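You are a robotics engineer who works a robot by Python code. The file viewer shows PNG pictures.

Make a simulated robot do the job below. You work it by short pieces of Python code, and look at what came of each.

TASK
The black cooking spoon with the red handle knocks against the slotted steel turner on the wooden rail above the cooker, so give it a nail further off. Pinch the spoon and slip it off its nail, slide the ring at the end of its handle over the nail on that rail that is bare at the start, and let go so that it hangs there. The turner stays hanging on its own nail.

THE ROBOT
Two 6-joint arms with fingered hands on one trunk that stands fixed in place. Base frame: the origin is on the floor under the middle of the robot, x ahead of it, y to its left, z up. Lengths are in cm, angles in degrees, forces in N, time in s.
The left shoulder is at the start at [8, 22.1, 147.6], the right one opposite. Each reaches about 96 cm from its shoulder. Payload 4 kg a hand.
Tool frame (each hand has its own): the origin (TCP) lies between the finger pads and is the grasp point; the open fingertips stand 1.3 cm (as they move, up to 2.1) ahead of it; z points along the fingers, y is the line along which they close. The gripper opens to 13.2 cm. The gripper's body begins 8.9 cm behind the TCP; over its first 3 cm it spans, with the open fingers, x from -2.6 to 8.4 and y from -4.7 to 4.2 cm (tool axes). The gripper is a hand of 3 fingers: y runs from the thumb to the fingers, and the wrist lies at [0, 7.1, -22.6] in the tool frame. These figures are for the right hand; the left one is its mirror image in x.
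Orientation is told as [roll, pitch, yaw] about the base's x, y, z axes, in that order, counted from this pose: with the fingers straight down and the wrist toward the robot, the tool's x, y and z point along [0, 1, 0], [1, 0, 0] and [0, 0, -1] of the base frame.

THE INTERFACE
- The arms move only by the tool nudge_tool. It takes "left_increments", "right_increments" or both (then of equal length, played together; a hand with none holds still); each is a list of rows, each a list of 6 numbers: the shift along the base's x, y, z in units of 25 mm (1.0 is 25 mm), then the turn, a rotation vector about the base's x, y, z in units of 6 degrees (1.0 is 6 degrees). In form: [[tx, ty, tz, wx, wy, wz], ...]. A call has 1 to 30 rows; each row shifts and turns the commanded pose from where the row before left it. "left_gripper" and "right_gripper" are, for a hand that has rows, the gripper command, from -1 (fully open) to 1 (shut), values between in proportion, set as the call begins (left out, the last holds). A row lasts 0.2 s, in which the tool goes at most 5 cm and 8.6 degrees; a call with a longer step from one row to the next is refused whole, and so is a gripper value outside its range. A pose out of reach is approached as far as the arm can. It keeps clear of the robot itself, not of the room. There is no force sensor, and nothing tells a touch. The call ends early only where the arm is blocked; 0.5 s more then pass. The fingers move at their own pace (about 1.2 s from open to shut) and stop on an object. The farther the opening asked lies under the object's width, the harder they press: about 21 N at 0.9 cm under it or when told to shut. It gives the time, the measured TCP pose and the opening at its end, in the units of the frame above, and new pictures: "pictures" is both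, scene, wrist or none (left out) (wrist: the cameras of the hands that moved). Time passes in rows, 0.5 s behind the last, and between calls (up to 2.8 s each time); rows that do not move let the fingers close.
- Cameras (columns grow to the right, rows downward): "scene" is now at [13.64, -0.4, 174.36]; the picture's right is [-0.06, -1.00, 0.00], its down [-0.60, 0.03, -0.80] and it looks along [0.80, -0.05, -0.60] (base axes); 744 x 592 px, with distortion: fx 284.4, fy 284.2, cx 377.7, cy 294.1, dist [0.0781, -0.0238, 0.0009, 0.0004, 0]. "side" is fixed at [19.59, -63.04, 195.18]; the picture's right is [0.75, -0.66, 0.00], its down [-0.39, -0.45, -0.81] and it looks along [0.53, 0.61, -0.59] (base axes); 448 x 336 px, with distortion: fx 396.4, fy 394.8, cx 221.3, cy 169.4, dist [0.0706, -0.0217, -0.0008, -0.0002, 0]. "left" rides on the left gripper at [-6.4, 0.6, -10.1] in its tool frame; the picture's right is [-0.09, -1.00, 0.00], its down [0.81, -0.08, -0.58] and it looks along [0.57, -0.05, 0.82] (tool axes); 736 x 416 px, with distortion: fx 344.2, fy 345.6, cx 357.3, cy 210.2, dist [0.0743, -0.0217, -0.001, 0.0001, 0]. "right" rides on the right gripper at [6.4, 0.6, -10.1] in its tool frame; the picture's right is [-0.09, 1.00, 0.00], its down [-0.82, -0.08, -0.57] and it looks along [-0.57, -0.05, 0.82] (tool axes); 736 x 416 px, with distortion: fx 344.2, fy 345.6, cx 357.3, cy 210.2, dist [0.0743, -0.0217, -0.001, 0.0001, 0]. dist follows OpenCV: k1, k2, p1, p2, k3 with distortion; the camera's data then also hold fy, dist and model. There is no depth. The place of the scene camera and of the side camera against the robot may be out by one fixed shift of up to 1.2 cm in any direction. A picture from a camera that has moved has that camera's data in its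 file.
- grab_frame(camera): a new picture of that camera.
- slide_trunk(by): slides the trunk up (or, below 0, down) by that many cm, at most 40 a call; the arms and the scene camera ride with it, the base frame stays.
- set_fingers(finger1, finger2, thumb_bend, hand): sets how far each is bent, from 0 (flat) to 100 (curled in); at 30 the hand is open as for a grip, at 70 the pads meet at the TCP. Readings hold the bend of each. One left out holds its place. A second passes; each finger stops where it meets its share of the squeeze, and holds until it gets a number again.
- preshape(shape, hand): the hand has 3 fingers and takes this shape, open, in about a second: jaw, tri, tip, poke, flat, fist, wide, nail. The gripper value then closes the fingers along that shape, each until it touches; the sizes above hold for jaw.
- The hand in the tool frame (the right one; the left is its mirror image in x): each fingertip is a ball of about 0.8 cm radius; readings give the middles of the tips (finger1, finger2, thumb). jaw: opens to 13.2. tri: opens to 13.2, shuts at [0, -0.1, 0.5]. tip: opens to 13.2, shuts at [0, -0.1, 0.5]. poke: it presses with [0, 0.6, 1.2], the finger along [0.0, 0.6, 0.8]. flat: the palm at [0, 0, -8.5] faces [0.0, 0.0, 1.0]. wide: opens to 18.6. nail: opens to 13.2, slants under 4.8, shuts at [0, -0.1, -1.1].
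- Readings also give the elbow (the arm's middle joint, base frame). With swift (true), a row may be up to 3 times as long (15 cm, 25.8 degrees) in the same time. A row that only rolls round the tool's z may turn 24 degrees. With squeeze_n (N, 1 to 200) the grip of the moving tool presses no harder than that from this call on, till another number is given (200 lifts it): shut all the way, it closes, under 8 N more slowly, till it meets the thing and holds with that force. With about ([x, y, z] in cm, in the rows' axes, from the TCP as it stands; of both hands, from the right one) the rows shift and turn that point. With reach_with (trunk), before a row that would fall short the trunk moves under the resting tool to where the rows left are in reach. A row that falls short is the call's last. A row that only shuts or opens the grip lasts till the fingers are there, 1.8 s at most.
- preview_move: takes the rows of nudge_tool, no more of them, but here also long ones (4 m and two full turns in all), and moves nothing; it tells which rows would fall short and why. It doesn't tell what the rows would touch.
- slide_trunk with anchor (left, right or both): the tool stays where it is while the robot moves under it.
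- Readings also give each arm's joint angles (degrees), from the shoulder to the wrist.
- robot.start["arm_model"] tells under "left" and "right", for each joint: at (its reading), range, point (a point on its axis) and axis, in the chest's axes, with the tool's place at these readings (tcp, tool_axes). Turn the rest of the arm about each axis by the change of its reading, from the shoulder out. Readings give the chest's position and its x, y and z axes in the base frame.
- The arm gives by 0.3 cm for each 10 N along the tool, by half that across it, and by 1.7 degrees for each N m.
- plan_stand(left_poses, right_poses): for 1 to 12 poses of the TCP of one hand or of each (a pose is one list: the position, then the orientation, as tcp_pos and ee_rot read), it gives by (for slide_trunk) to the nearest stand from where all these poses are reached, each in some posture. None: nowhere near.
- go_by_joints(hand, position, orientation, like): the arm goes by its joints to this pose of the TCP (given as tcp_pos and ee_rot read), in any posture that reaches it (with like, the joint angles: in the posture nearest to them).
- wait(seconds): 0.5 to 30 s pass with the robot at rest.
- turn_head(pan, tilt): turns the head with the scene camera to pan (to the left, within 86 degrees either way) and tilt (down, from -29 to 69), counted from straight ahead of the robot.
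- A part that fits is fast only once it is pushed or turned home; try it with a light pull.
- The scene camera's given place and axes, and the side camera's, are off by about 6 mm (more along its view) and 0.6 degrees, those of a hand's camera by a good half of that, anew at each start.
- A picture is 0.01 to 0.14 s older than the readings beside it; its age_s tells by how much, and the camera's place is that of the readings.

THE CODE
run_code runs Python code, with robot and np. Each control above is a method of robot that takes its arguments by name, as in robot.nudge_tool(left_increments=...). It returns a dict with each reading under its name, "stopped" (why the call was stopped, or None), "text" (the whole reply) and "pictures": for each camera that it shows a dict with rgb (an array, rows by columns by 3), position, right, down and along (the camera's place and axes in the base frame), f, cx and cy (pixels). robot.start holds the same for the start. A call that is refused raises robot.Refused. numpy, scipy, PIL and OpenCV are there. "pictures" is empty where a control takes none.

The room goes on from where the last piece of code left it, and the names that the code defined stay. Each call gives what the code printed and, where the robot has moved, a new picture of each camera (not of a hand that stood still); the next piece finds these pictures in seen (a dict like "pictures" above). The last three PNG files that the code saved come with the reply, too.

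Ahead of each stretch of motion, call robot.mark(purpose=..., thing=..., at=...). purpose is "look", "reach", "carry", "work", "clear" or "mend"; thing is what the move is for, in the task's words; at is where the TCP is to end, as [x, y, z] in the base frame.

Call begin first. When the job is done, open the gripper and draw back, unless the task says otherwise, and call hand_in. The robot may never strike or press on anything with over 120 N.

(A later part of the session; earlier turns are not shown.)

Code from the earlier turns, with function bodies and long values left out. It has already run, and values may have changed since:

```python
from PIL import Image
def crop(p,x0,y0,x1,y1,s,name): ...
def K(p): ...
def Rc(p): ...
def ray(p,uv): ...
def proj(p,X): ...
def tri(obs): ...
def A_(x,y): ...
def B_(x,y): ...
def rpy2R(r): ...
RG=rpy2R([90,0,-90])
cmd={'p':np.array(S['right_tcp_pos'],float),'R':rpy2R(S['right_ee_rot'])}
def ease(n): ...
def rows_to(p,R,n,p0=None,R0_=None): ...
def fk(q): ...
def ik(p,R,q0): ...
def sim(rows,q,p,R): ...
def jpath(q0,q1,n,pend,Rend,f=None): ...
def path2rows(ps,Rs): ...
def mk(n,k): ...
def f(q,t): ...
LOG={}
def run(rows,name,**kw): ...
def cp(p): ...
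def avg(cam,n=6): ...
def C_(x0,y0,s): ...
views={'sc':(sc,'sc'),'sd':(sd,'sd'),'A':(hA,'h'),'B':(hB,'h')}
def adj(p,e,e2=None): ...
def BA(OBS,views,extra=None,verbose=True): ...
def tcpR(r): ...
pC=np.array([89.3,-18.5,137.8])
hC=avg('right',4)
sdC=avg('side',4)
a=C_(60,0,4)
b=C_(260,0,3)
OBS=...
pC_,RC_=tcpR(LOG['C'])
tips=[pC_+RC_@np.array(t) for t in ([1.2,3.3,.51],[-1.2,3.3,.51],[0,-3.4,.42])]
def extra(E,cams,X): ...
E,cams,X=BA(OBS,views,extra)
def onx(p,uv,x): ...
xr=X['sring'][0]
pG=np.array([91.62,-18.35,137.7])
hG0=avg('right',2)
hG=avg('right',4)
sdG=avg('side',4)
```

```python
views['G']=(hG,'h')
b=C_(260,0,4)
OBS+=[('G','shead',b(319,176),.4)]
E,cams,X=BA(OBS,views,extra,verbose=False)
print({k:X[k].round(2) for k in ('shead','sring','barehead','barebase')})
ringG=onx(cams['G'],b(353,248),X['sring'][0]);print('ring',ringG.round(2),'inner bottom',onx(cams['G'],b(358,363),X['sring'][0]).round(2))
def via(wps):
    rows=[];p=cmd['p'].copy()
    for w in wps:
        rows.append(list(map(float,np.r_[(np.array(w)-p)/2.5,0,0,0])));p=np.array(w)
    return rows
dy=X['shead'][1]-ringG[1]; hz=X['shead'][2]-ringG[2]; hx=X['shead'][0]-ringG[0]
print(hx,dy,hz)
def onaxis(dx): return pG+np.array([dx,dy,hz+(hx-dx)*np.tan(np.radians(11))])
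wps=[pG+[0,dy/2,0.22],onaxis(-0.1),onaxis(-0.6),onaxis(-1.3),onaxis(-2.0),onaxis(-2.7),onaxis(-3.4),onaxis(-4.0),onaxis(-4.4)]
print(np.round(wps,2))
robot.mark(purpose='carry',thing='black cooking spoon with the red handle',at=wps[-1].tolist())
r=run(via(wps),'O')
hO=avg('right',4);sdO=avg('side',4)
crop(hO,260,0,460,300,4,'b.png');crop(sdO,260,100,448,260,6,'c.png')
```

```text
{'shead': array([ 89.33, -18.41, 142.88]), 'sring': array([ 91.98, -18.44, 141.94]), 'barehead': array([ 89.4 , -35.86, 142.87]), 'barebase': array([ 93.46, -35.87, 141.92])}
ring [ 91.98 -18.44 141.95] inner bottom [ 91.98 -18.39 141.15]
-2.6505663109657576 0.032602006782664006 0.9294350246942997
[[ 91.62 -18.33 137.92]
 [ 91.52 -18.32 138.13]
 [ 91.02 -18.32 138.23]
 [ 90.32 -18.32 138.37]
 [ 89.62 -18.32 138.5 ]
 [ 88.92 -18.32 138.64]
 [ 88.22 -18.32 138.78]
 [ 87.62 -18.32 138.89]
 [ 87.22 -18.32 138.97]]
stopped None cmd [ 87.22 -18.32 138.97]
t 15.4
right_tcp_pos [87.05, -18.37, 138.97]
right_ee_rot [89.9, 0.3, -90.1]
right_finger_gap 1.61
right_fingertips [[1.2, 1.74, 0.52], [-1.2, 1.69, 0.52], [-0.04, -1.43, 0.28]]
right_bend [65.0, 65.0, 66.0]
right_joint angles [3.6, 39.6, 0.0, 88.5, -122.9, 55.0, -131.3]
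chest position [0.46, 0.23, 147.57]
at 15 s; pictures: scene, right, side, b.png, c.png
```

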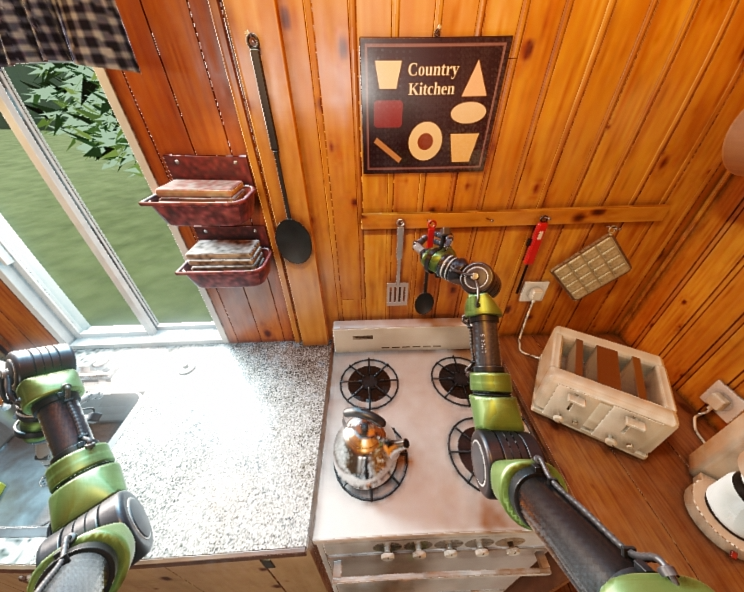

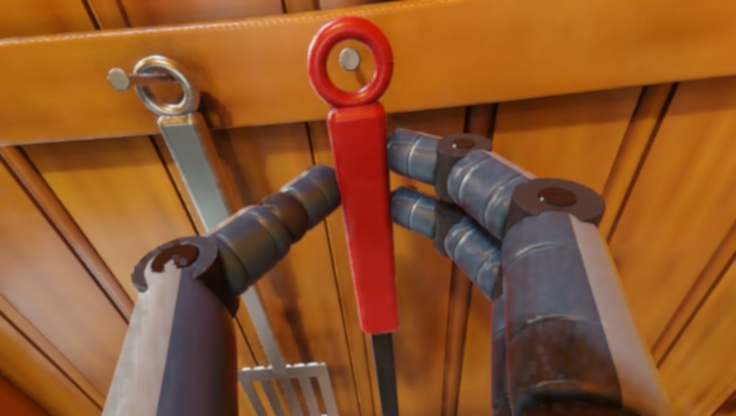

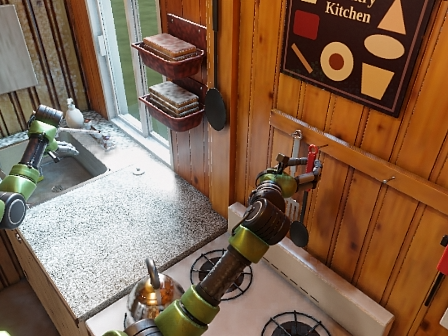

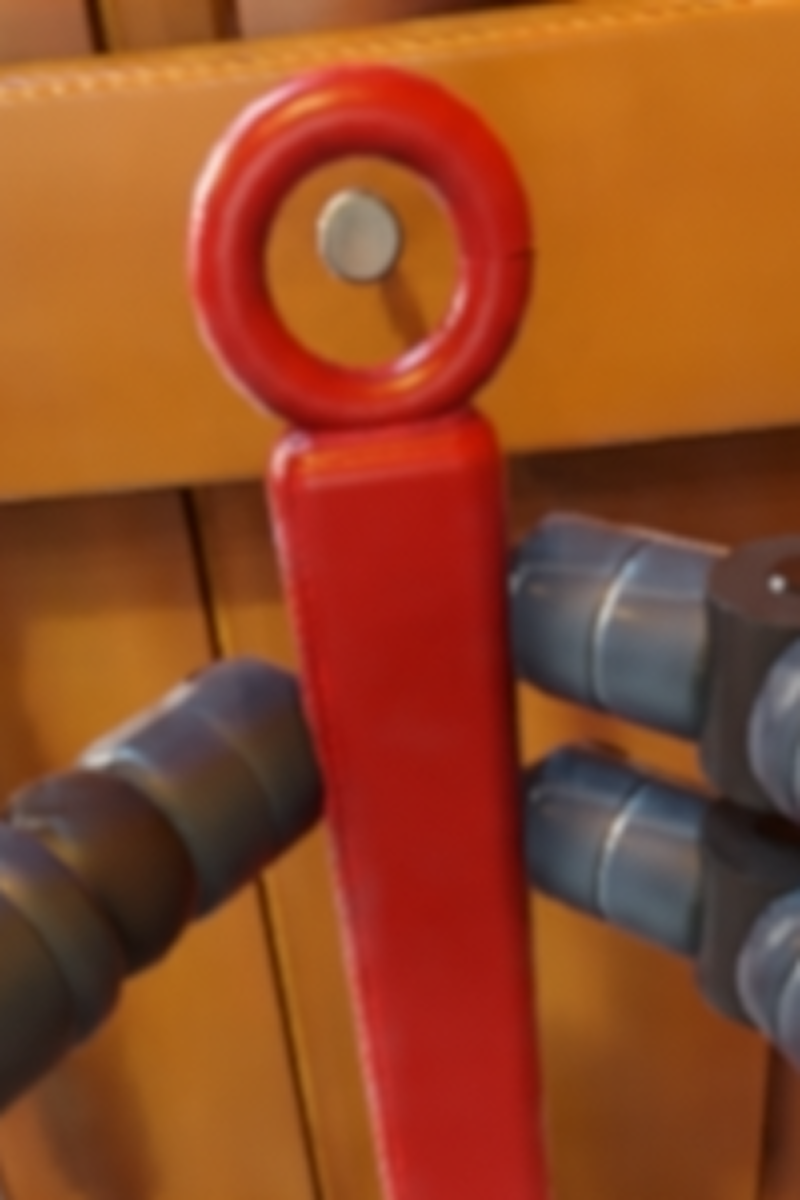

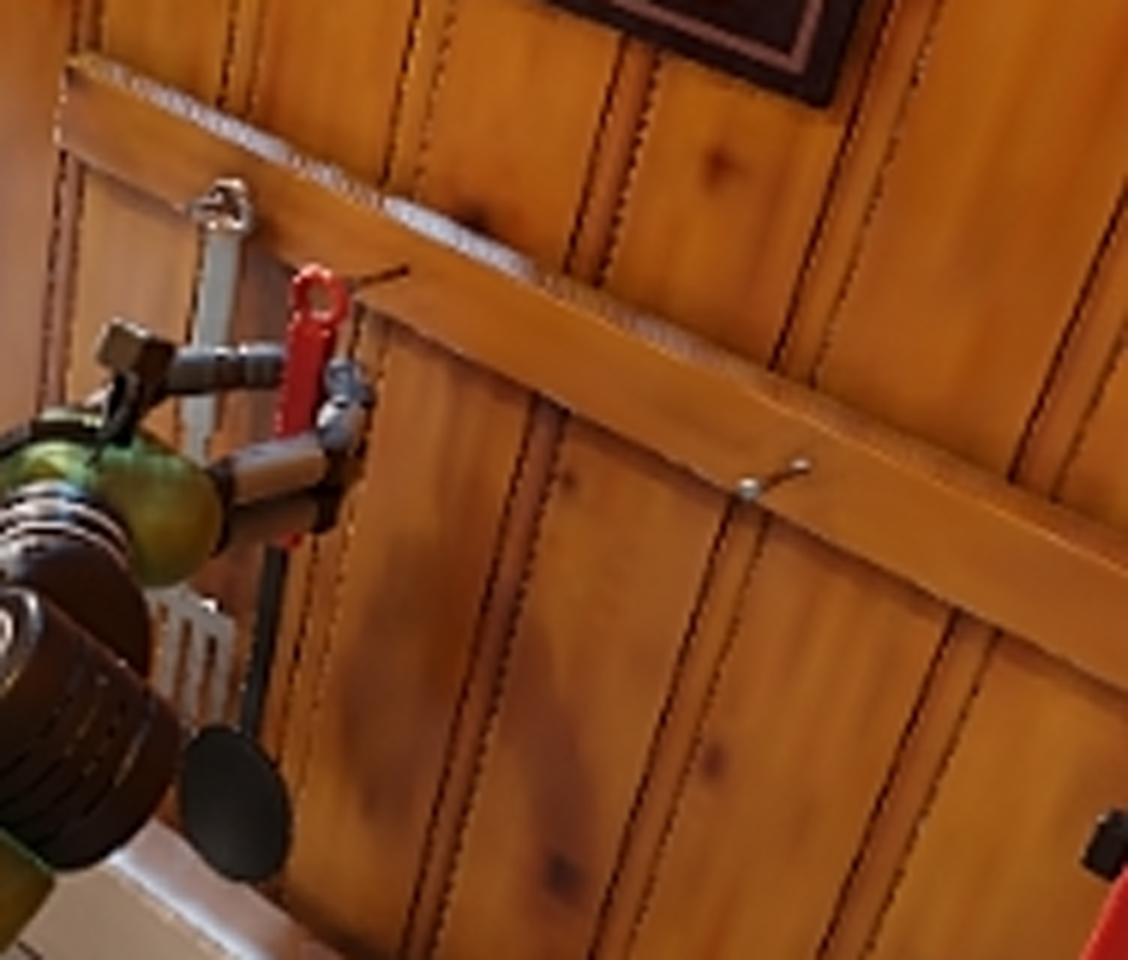

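```python
pN=cmd['p']+np.array([0.05,X['barehead'][1]-X['shead'][1]+0.05,0.1])
robot.mark(purpose='carry',thing='black cooking spoon with the red handle',at=pN.tolist())
r=run(rows_to(pN,RG,10),'N')
hN=avg('right',4);sdN=avg('side',4)
crop(hN,260,0,460,300,4,'b.png');crop(sdN,260,100,448,260,6,'c.png')
```

```text
stopped None cmd [ 87.27 -35.72 139.07]
t 17.8
right_tcp_pos [86.99, -35.79, 139.27]
right_ee_rot [90.0, 0.3, -90.0]
right_finger_gap 1.6
right_fingertips [[1.2, 1.74, 0.52], [-1.2, 1.69, 0.52], [0.01, -1.43, 0.37]]
right_bend [65.0, 65.0, 66.0]
right_joint angles [20.4, 45.0, 0.0, 78.3, -107.1, 65.4, -143.0]
chest position [0.55, 0.05, 147.51]
at 18 s; pictures: scene, right, side, b.png, c.png
```

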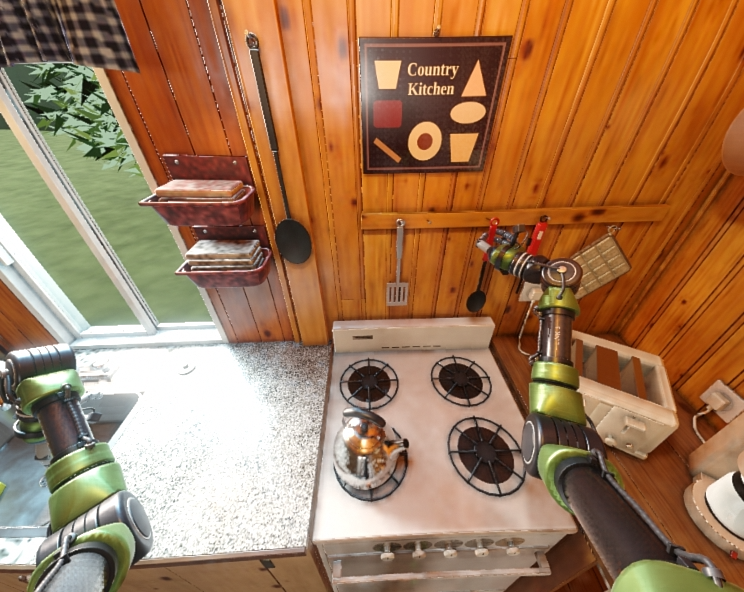

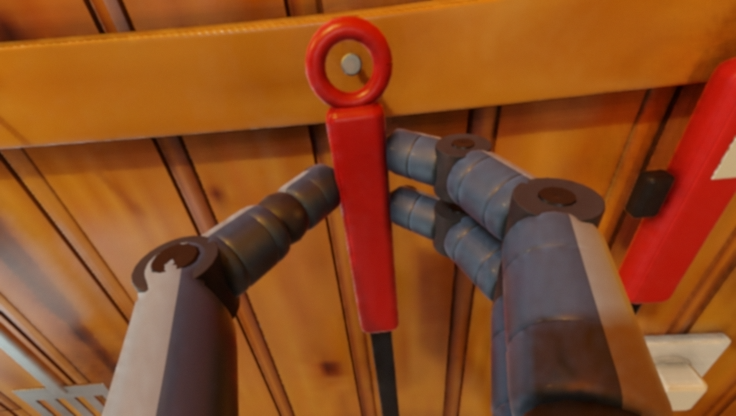

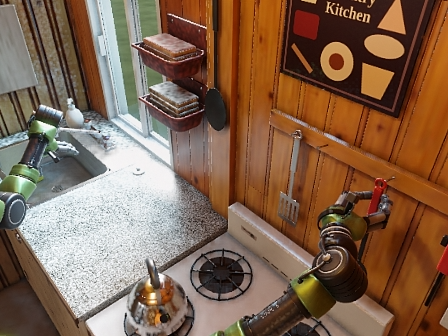

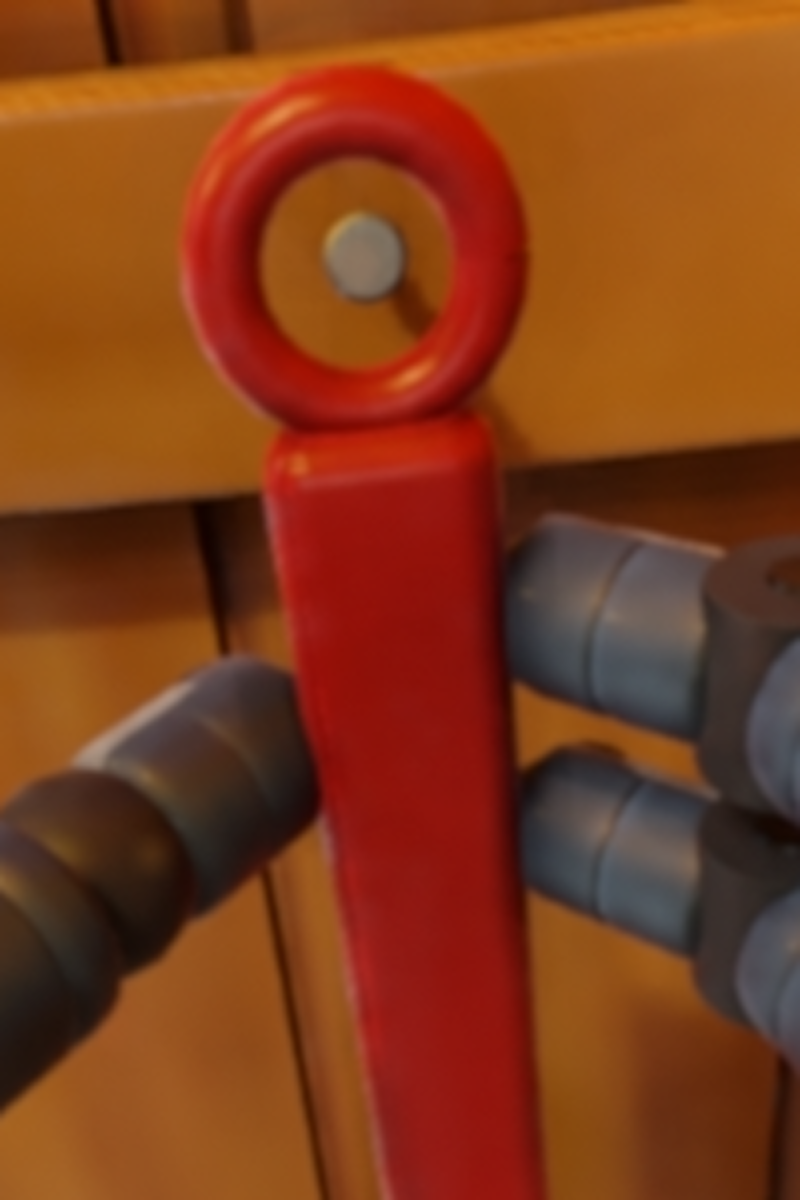

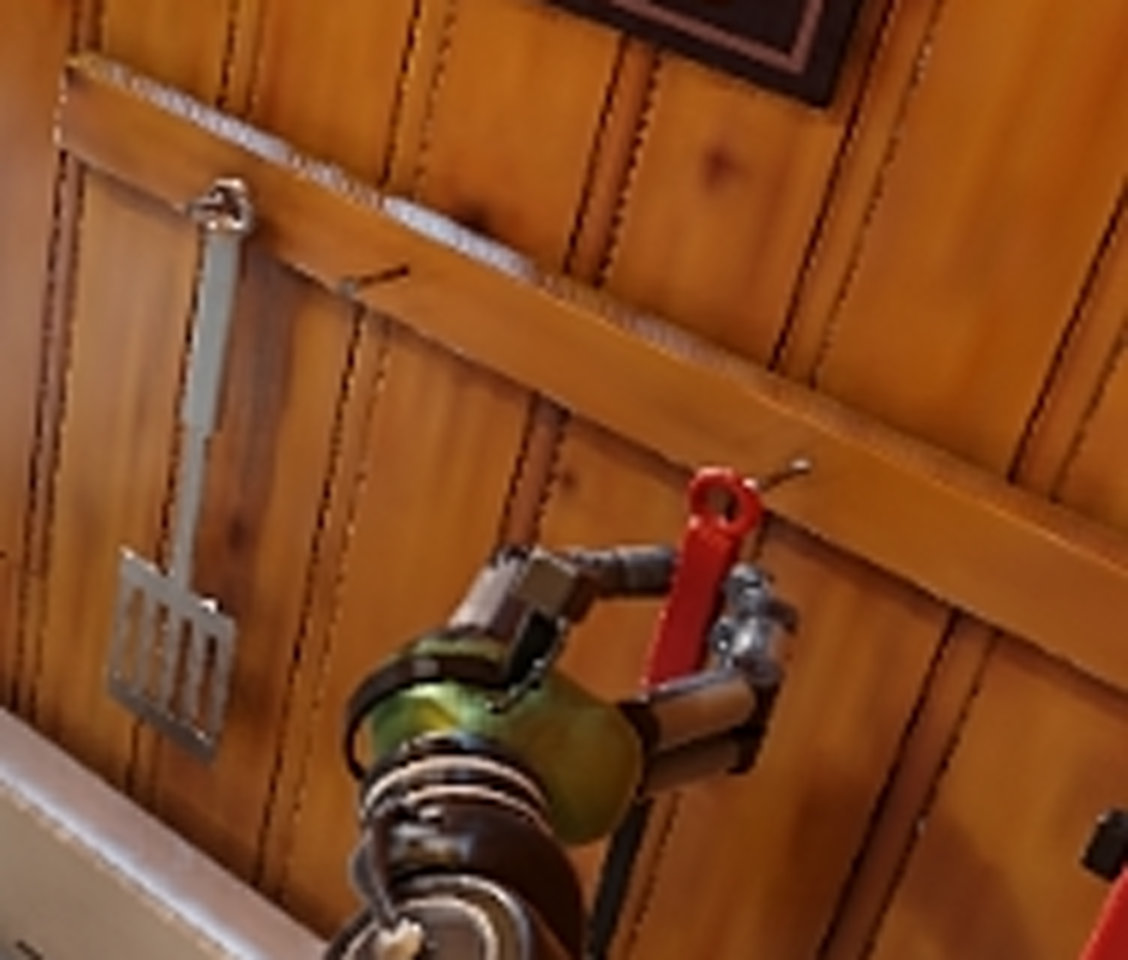

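```python
views['O']=(hO,'h');views['N']=(hN,'h')
OBS+=[('O','shead',b(360,235),.4),('N','barehead',b(364,257),.4)]
E,cams,X=BA(OBS,views,extra,verbose=False)
print({k:X[k].round(2) for k in ('shead','sring','barehead','barebase')})
xrN=X['sring'][0]+(LOG['N']['right_tcp_pos'][0]-LOG['G']['right_tcp_pos'][0])
ringN=onx(cams['N'],b(357,266),xrN);print('ring',ringN.round(2),'ray',ray(cams['N'],b(364,257))[1].round(3))
d=X['barehead']-ringN;print(d.round(2))
p0=cmd['p'].copy()
def onaxis(dx): return p0+np.array([dx,d[1],d[2]+(d[0]-dx)*np.tan(np.radians(12))])
wps=[onaxis(x) for x in (0.4,1.0,1.6,2.2,2.8,3.4,4.0,4.4)]
print(np.round(wps,2))
robot.mark(purpose='carry',thing='black cooking spoon with the red handle',at=wps[-1].tolist())
r=run(via(wps),'I')
hI=avg('right',4);sdI=avg('side',4)
crop(hI,260,0,460,300,4,'b.png');crop(sdI,260,100,448,260,6,'c.png')
```

```text
{'shead': array([ 89.33, -18.42, 142.89]), 'sring': array([ 91.99, -18.45, 141.94]), 'barehead': array([ 89.41, -35.88, 142.82]), 'barebase': array([ 93.47, -35.89, 141.87])}
ring [ 87.5  -35.89 143.18] ray [ 0.976  0.034 -0.214]
[ 1.91  0.01 -0.36]
[[ 87.67 -35.71 139.03]
 [ 88.27 -35.71 138.9 ]
 [ 88.87 -35.71 138.77]
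 [ 89.47 -35.71 138.65]
 [ 90.07 -35.71 138.52]
 [ 90.67 -35.71 138.39]
 [ 91.27 -35.71 138.26]
 [ 91.67 -35.71 138.18]]
stopped None cmd [ 91.67 -35.71 138.18]
t 19.9
right_tcp_pos [91.51, -35.86, 138.19]
right_ee_rot [89.9, 0.3, -90.1]
right_finger_gap 1.6
right_fingertips [[1.2, 1.74, 0.52], [-1.2, 1.69, 0.52], [0.01, -1.43, 0.37]]
right_bend [65.0, 65.0, 66.0]
right_joint angles [19.1, 51.1, 0.0, 64.6, -104.3, 62.2, -150.7]
chest position [0.58, 0.07, 147.51]
at 20 s; pictures: scene, right, side, b.png, c.png
```

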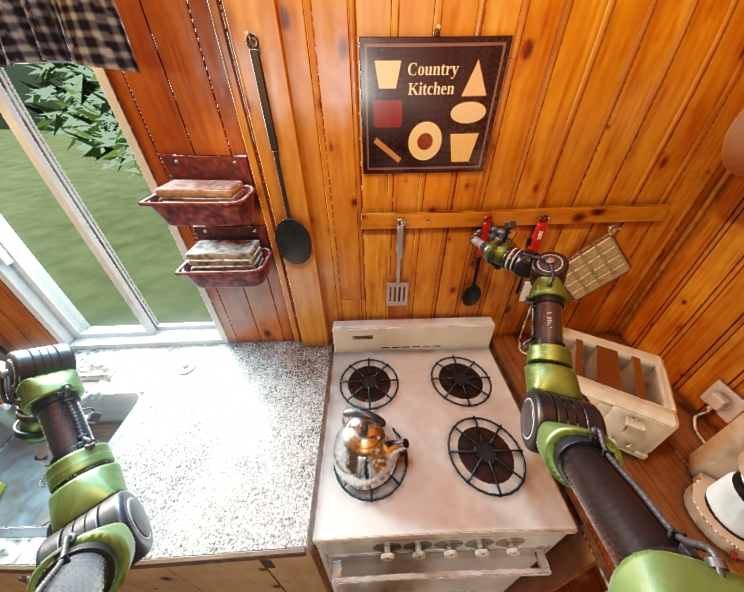

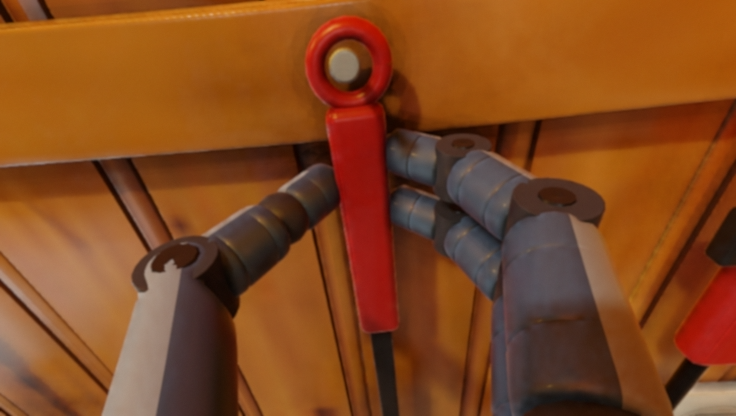

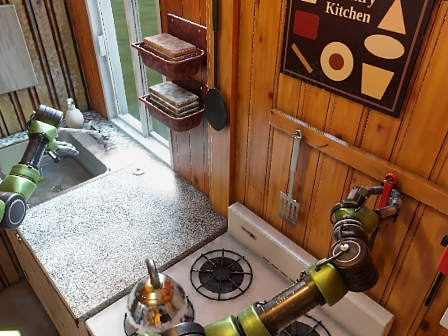

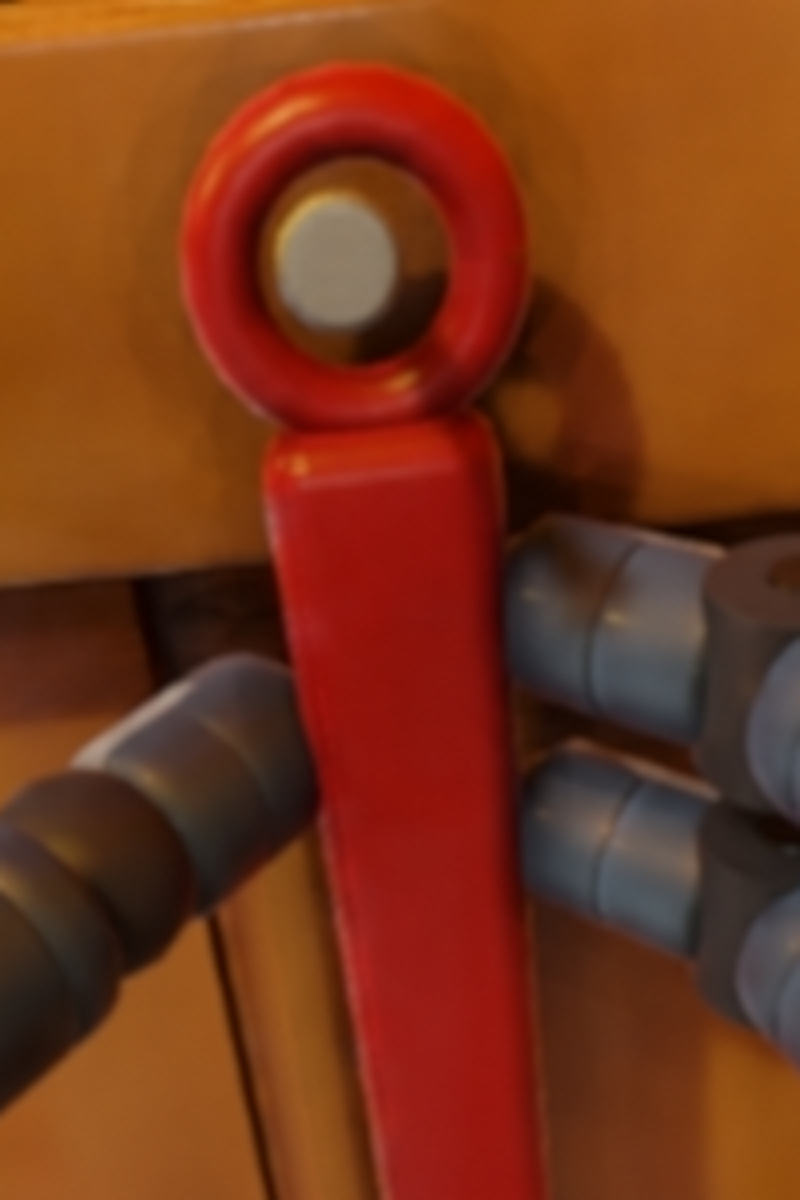

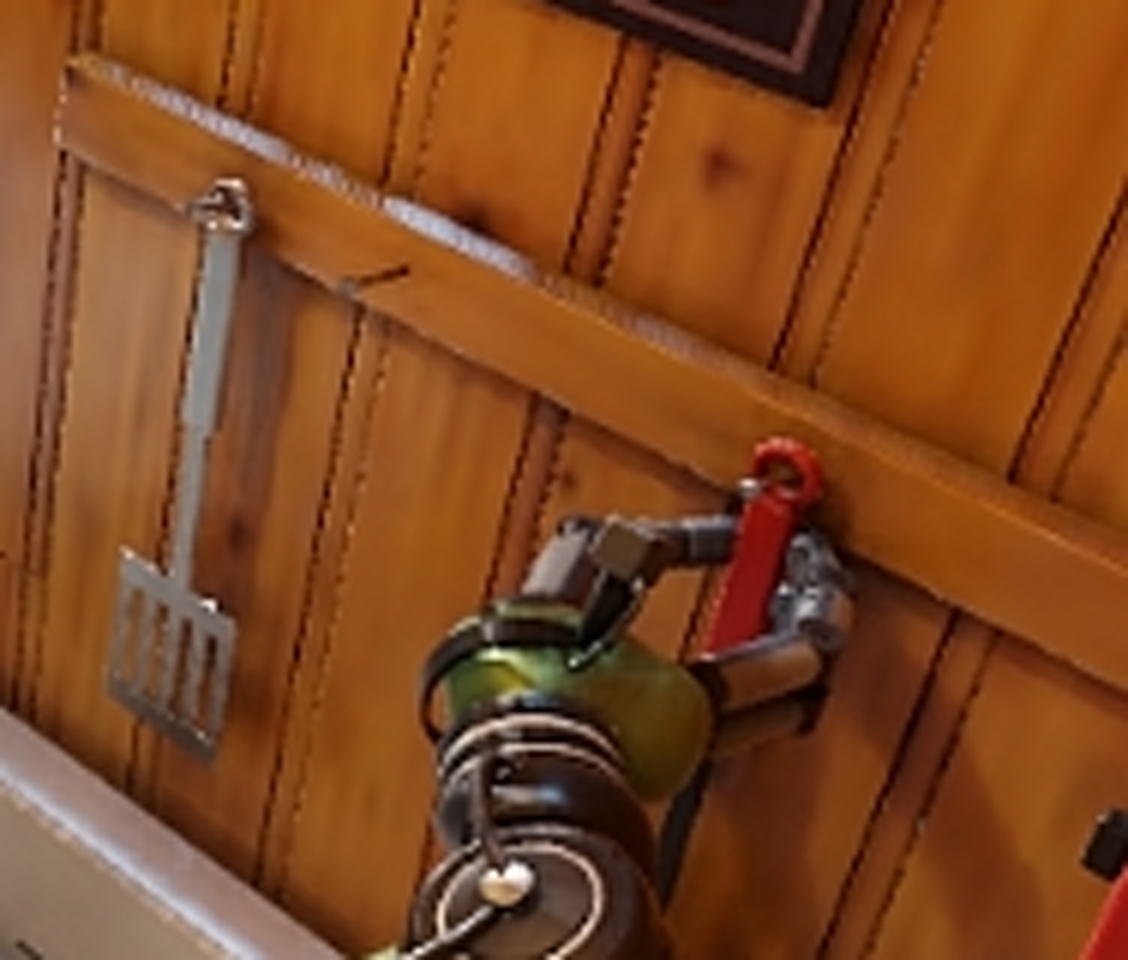

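```python
pD=cmd['p']+[0,0,-0.42]
robot.mark(purpose='carry',thing='black cooking spoon with the red handle',at=pD.tolist())
r=run(rows_to(pD,RG,2),'D')
hD=avg('right',2)
robot.mark(purpose='clear',thing='black cooking spoon with the red handle',at=pD.tolist())
r=run([[0]*6]*3,'R',right_gripper=0.2)
hR=avg('right',2)
Image.fromarray(np.vstack([hD['rgb'],hR['rgb']])).save('a.png')
```

```text
stopped None cmd [ 91.67 -35.71 137.76]
t 20.6
right_tcp_pos [91.57, -35.91, 137.83]
right_ee_rot [90.0, 0.3, -90.1]
right_finger_gap 1.6
right_fingertips [[1.2, 1.74, 0.52], [-1.2, 1.69, 0.52], [0.01, -1.43, 0.37]]
right_bend [65.0, 65.0, 66.0]
right_joint angles [19.1, 51.0, 0.0, 64.2, -104.1, 62.0, -151.4]
chest position [0.58, 0.06, 147.51]
stopped None cmd [ 91.67 -35.71 137.76]
t 22.4
right_tcp_pos [91.56, -35.91, 137.8]
right_ee_rot [90.0, 0.3, -90.1]
right_finger_gap 5.26
right_fingertips [[1.19, 3.41, 0.58], [-1.19, 3.35, 0.51], [-0.01, -3.52, 0.38]]
right_bend [54.0, 54.0, 54.0]
right_joint angles [19.0, 51.0, 0.0, 64.1, -104.1, 62.0, -151.4]
chest position [0.56, 0.07, 147.51]
at 22 s; pictures: scene, right, side, a.png
```

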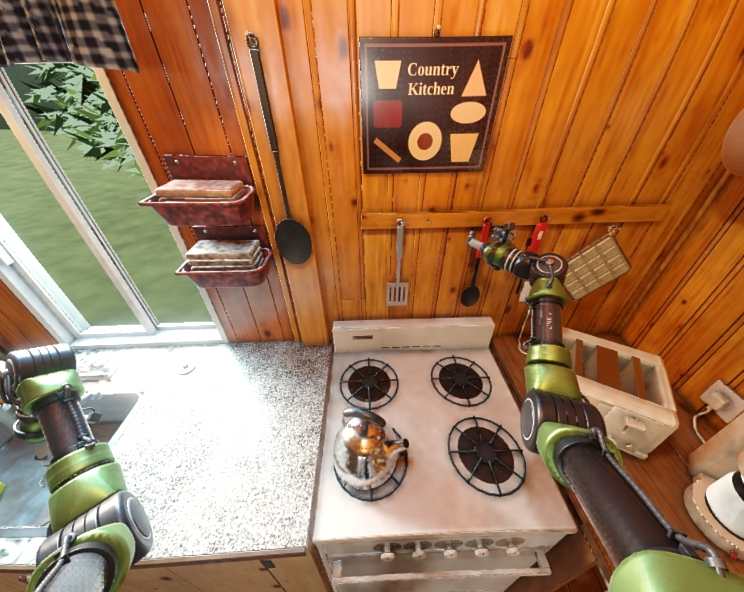

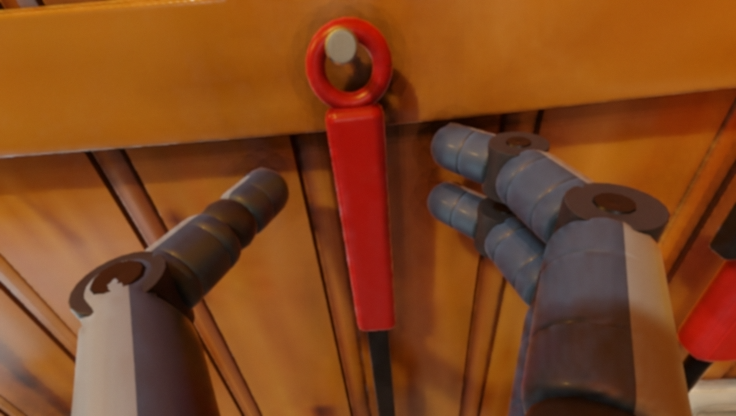

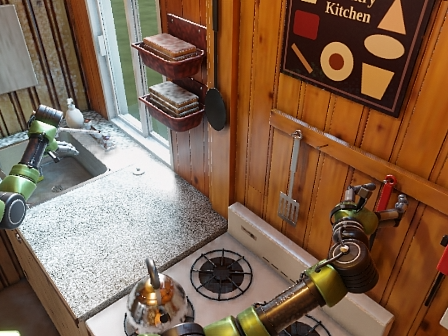

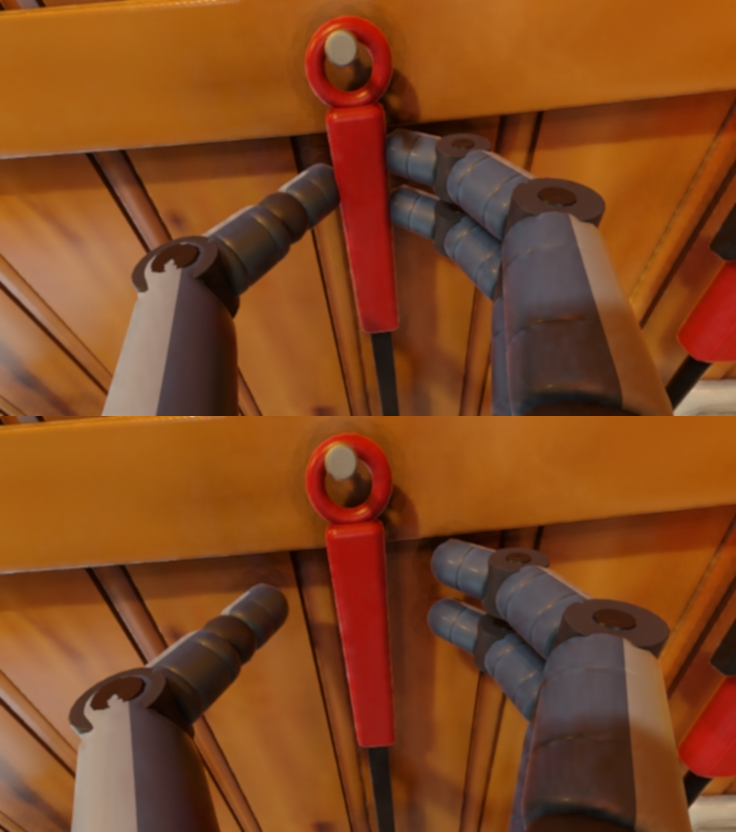

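```python
pE=np.array([73,-35.7,140.])
rows=rows_to(pE,RG,9)
print(robot.preview_move(right_increments=rows)['text'])
robot.mark(purpose='clear',thing='black cooking spoon with the red handle',at=pE.tolist())
r=run(rows,'E',right_gripper=-1)
scE=avg('scene',3);sdE=avg('side',3)
crop(scE,350,190,690,320,4,'a.png');crop(sdE,260,100,448,300,5,'c.png')
```

```text
every row is in reach
right fingertips at the last pose, as now bent (base frame): [[73.4, -39.2, 141.3], [73.4, -39.2, 138.9], [73.3, -32.3, 140.1]]
stopped None cmd [ 73.  -35.7 140. ]
t 24.8
right_tcp_pos [72.76, -35.85, 139.91]
right_ee_rot [89.9, 0.3, -90.1]
right_finger_gap 13.13
right_fingertips [[1.24, 7.42, 0.54], [-1.17, 7.36, 0.51], [-0.03, -7.48, 0.48]]
right_bend [30.0, 30.0, 30.0]
right_joint angles [26.5, 29.0, 0.0, 110.1, -108.2, 74.6, -128.3]
chest position [0.38, 0.05, 147.64]
at 25 s; pictures: scene, right, side, a.png, c.png
```

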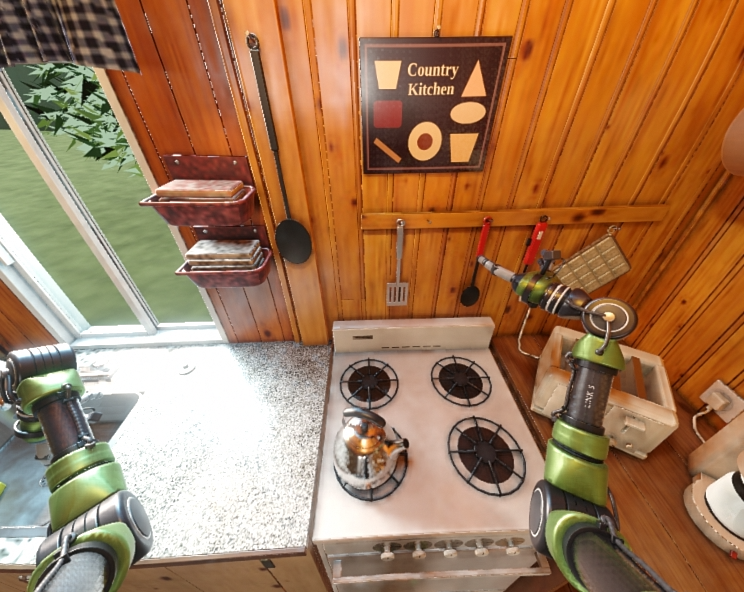

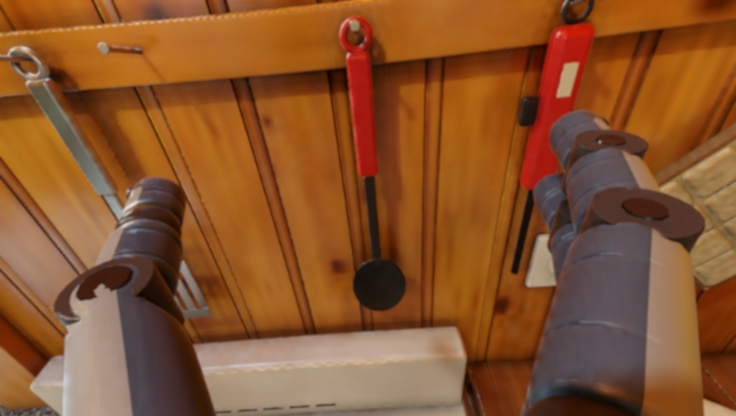

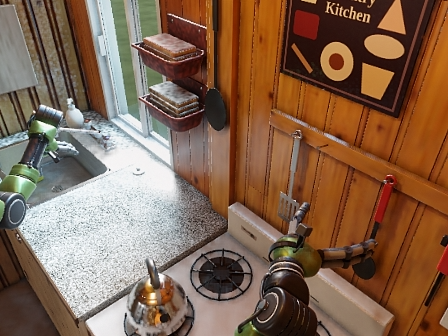

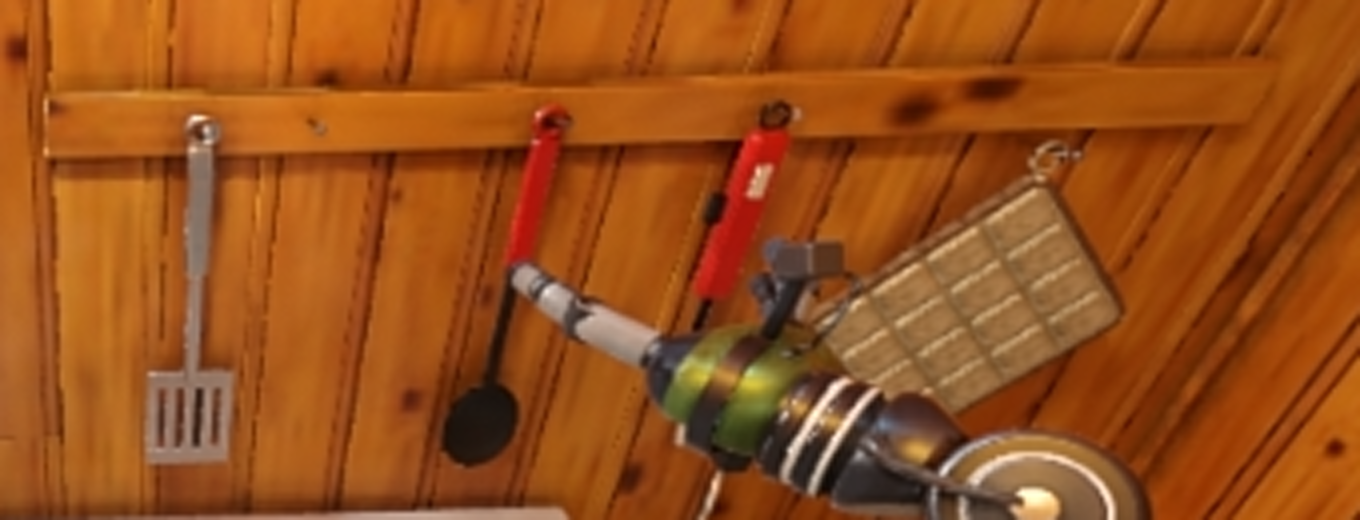

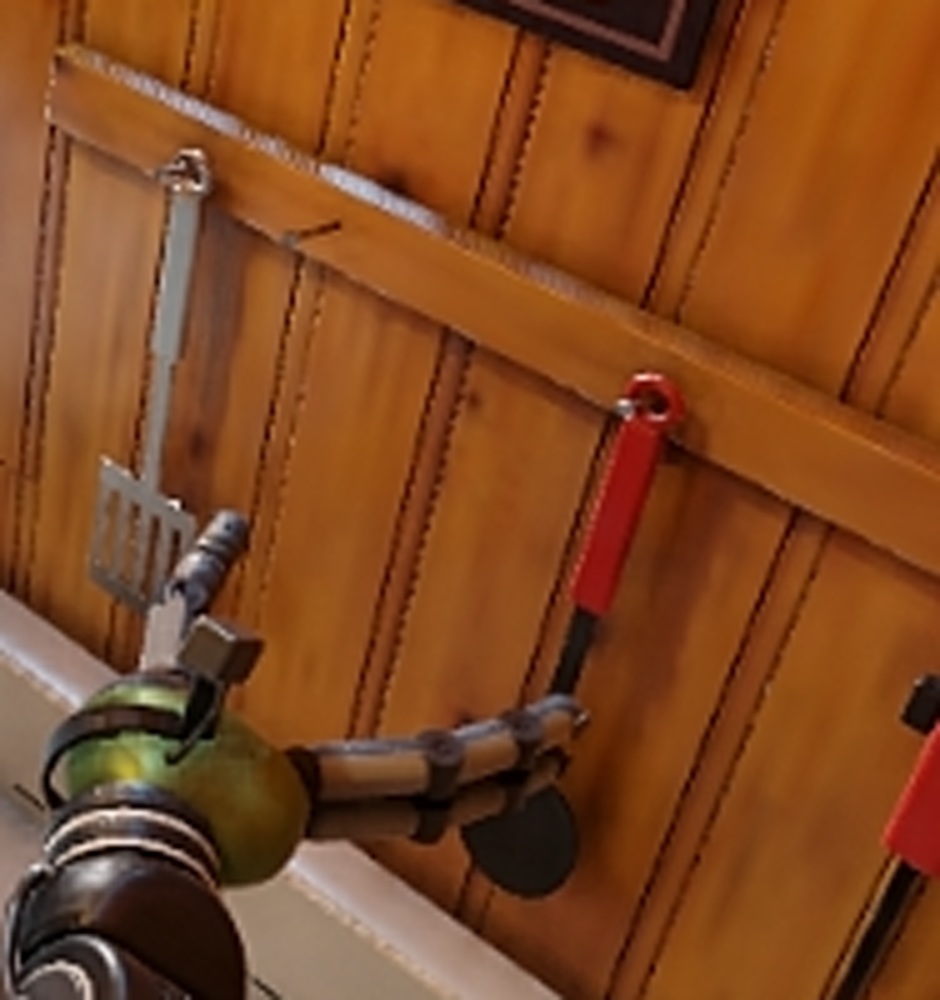

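Request:
hand_in()

```text
Handed in.
```

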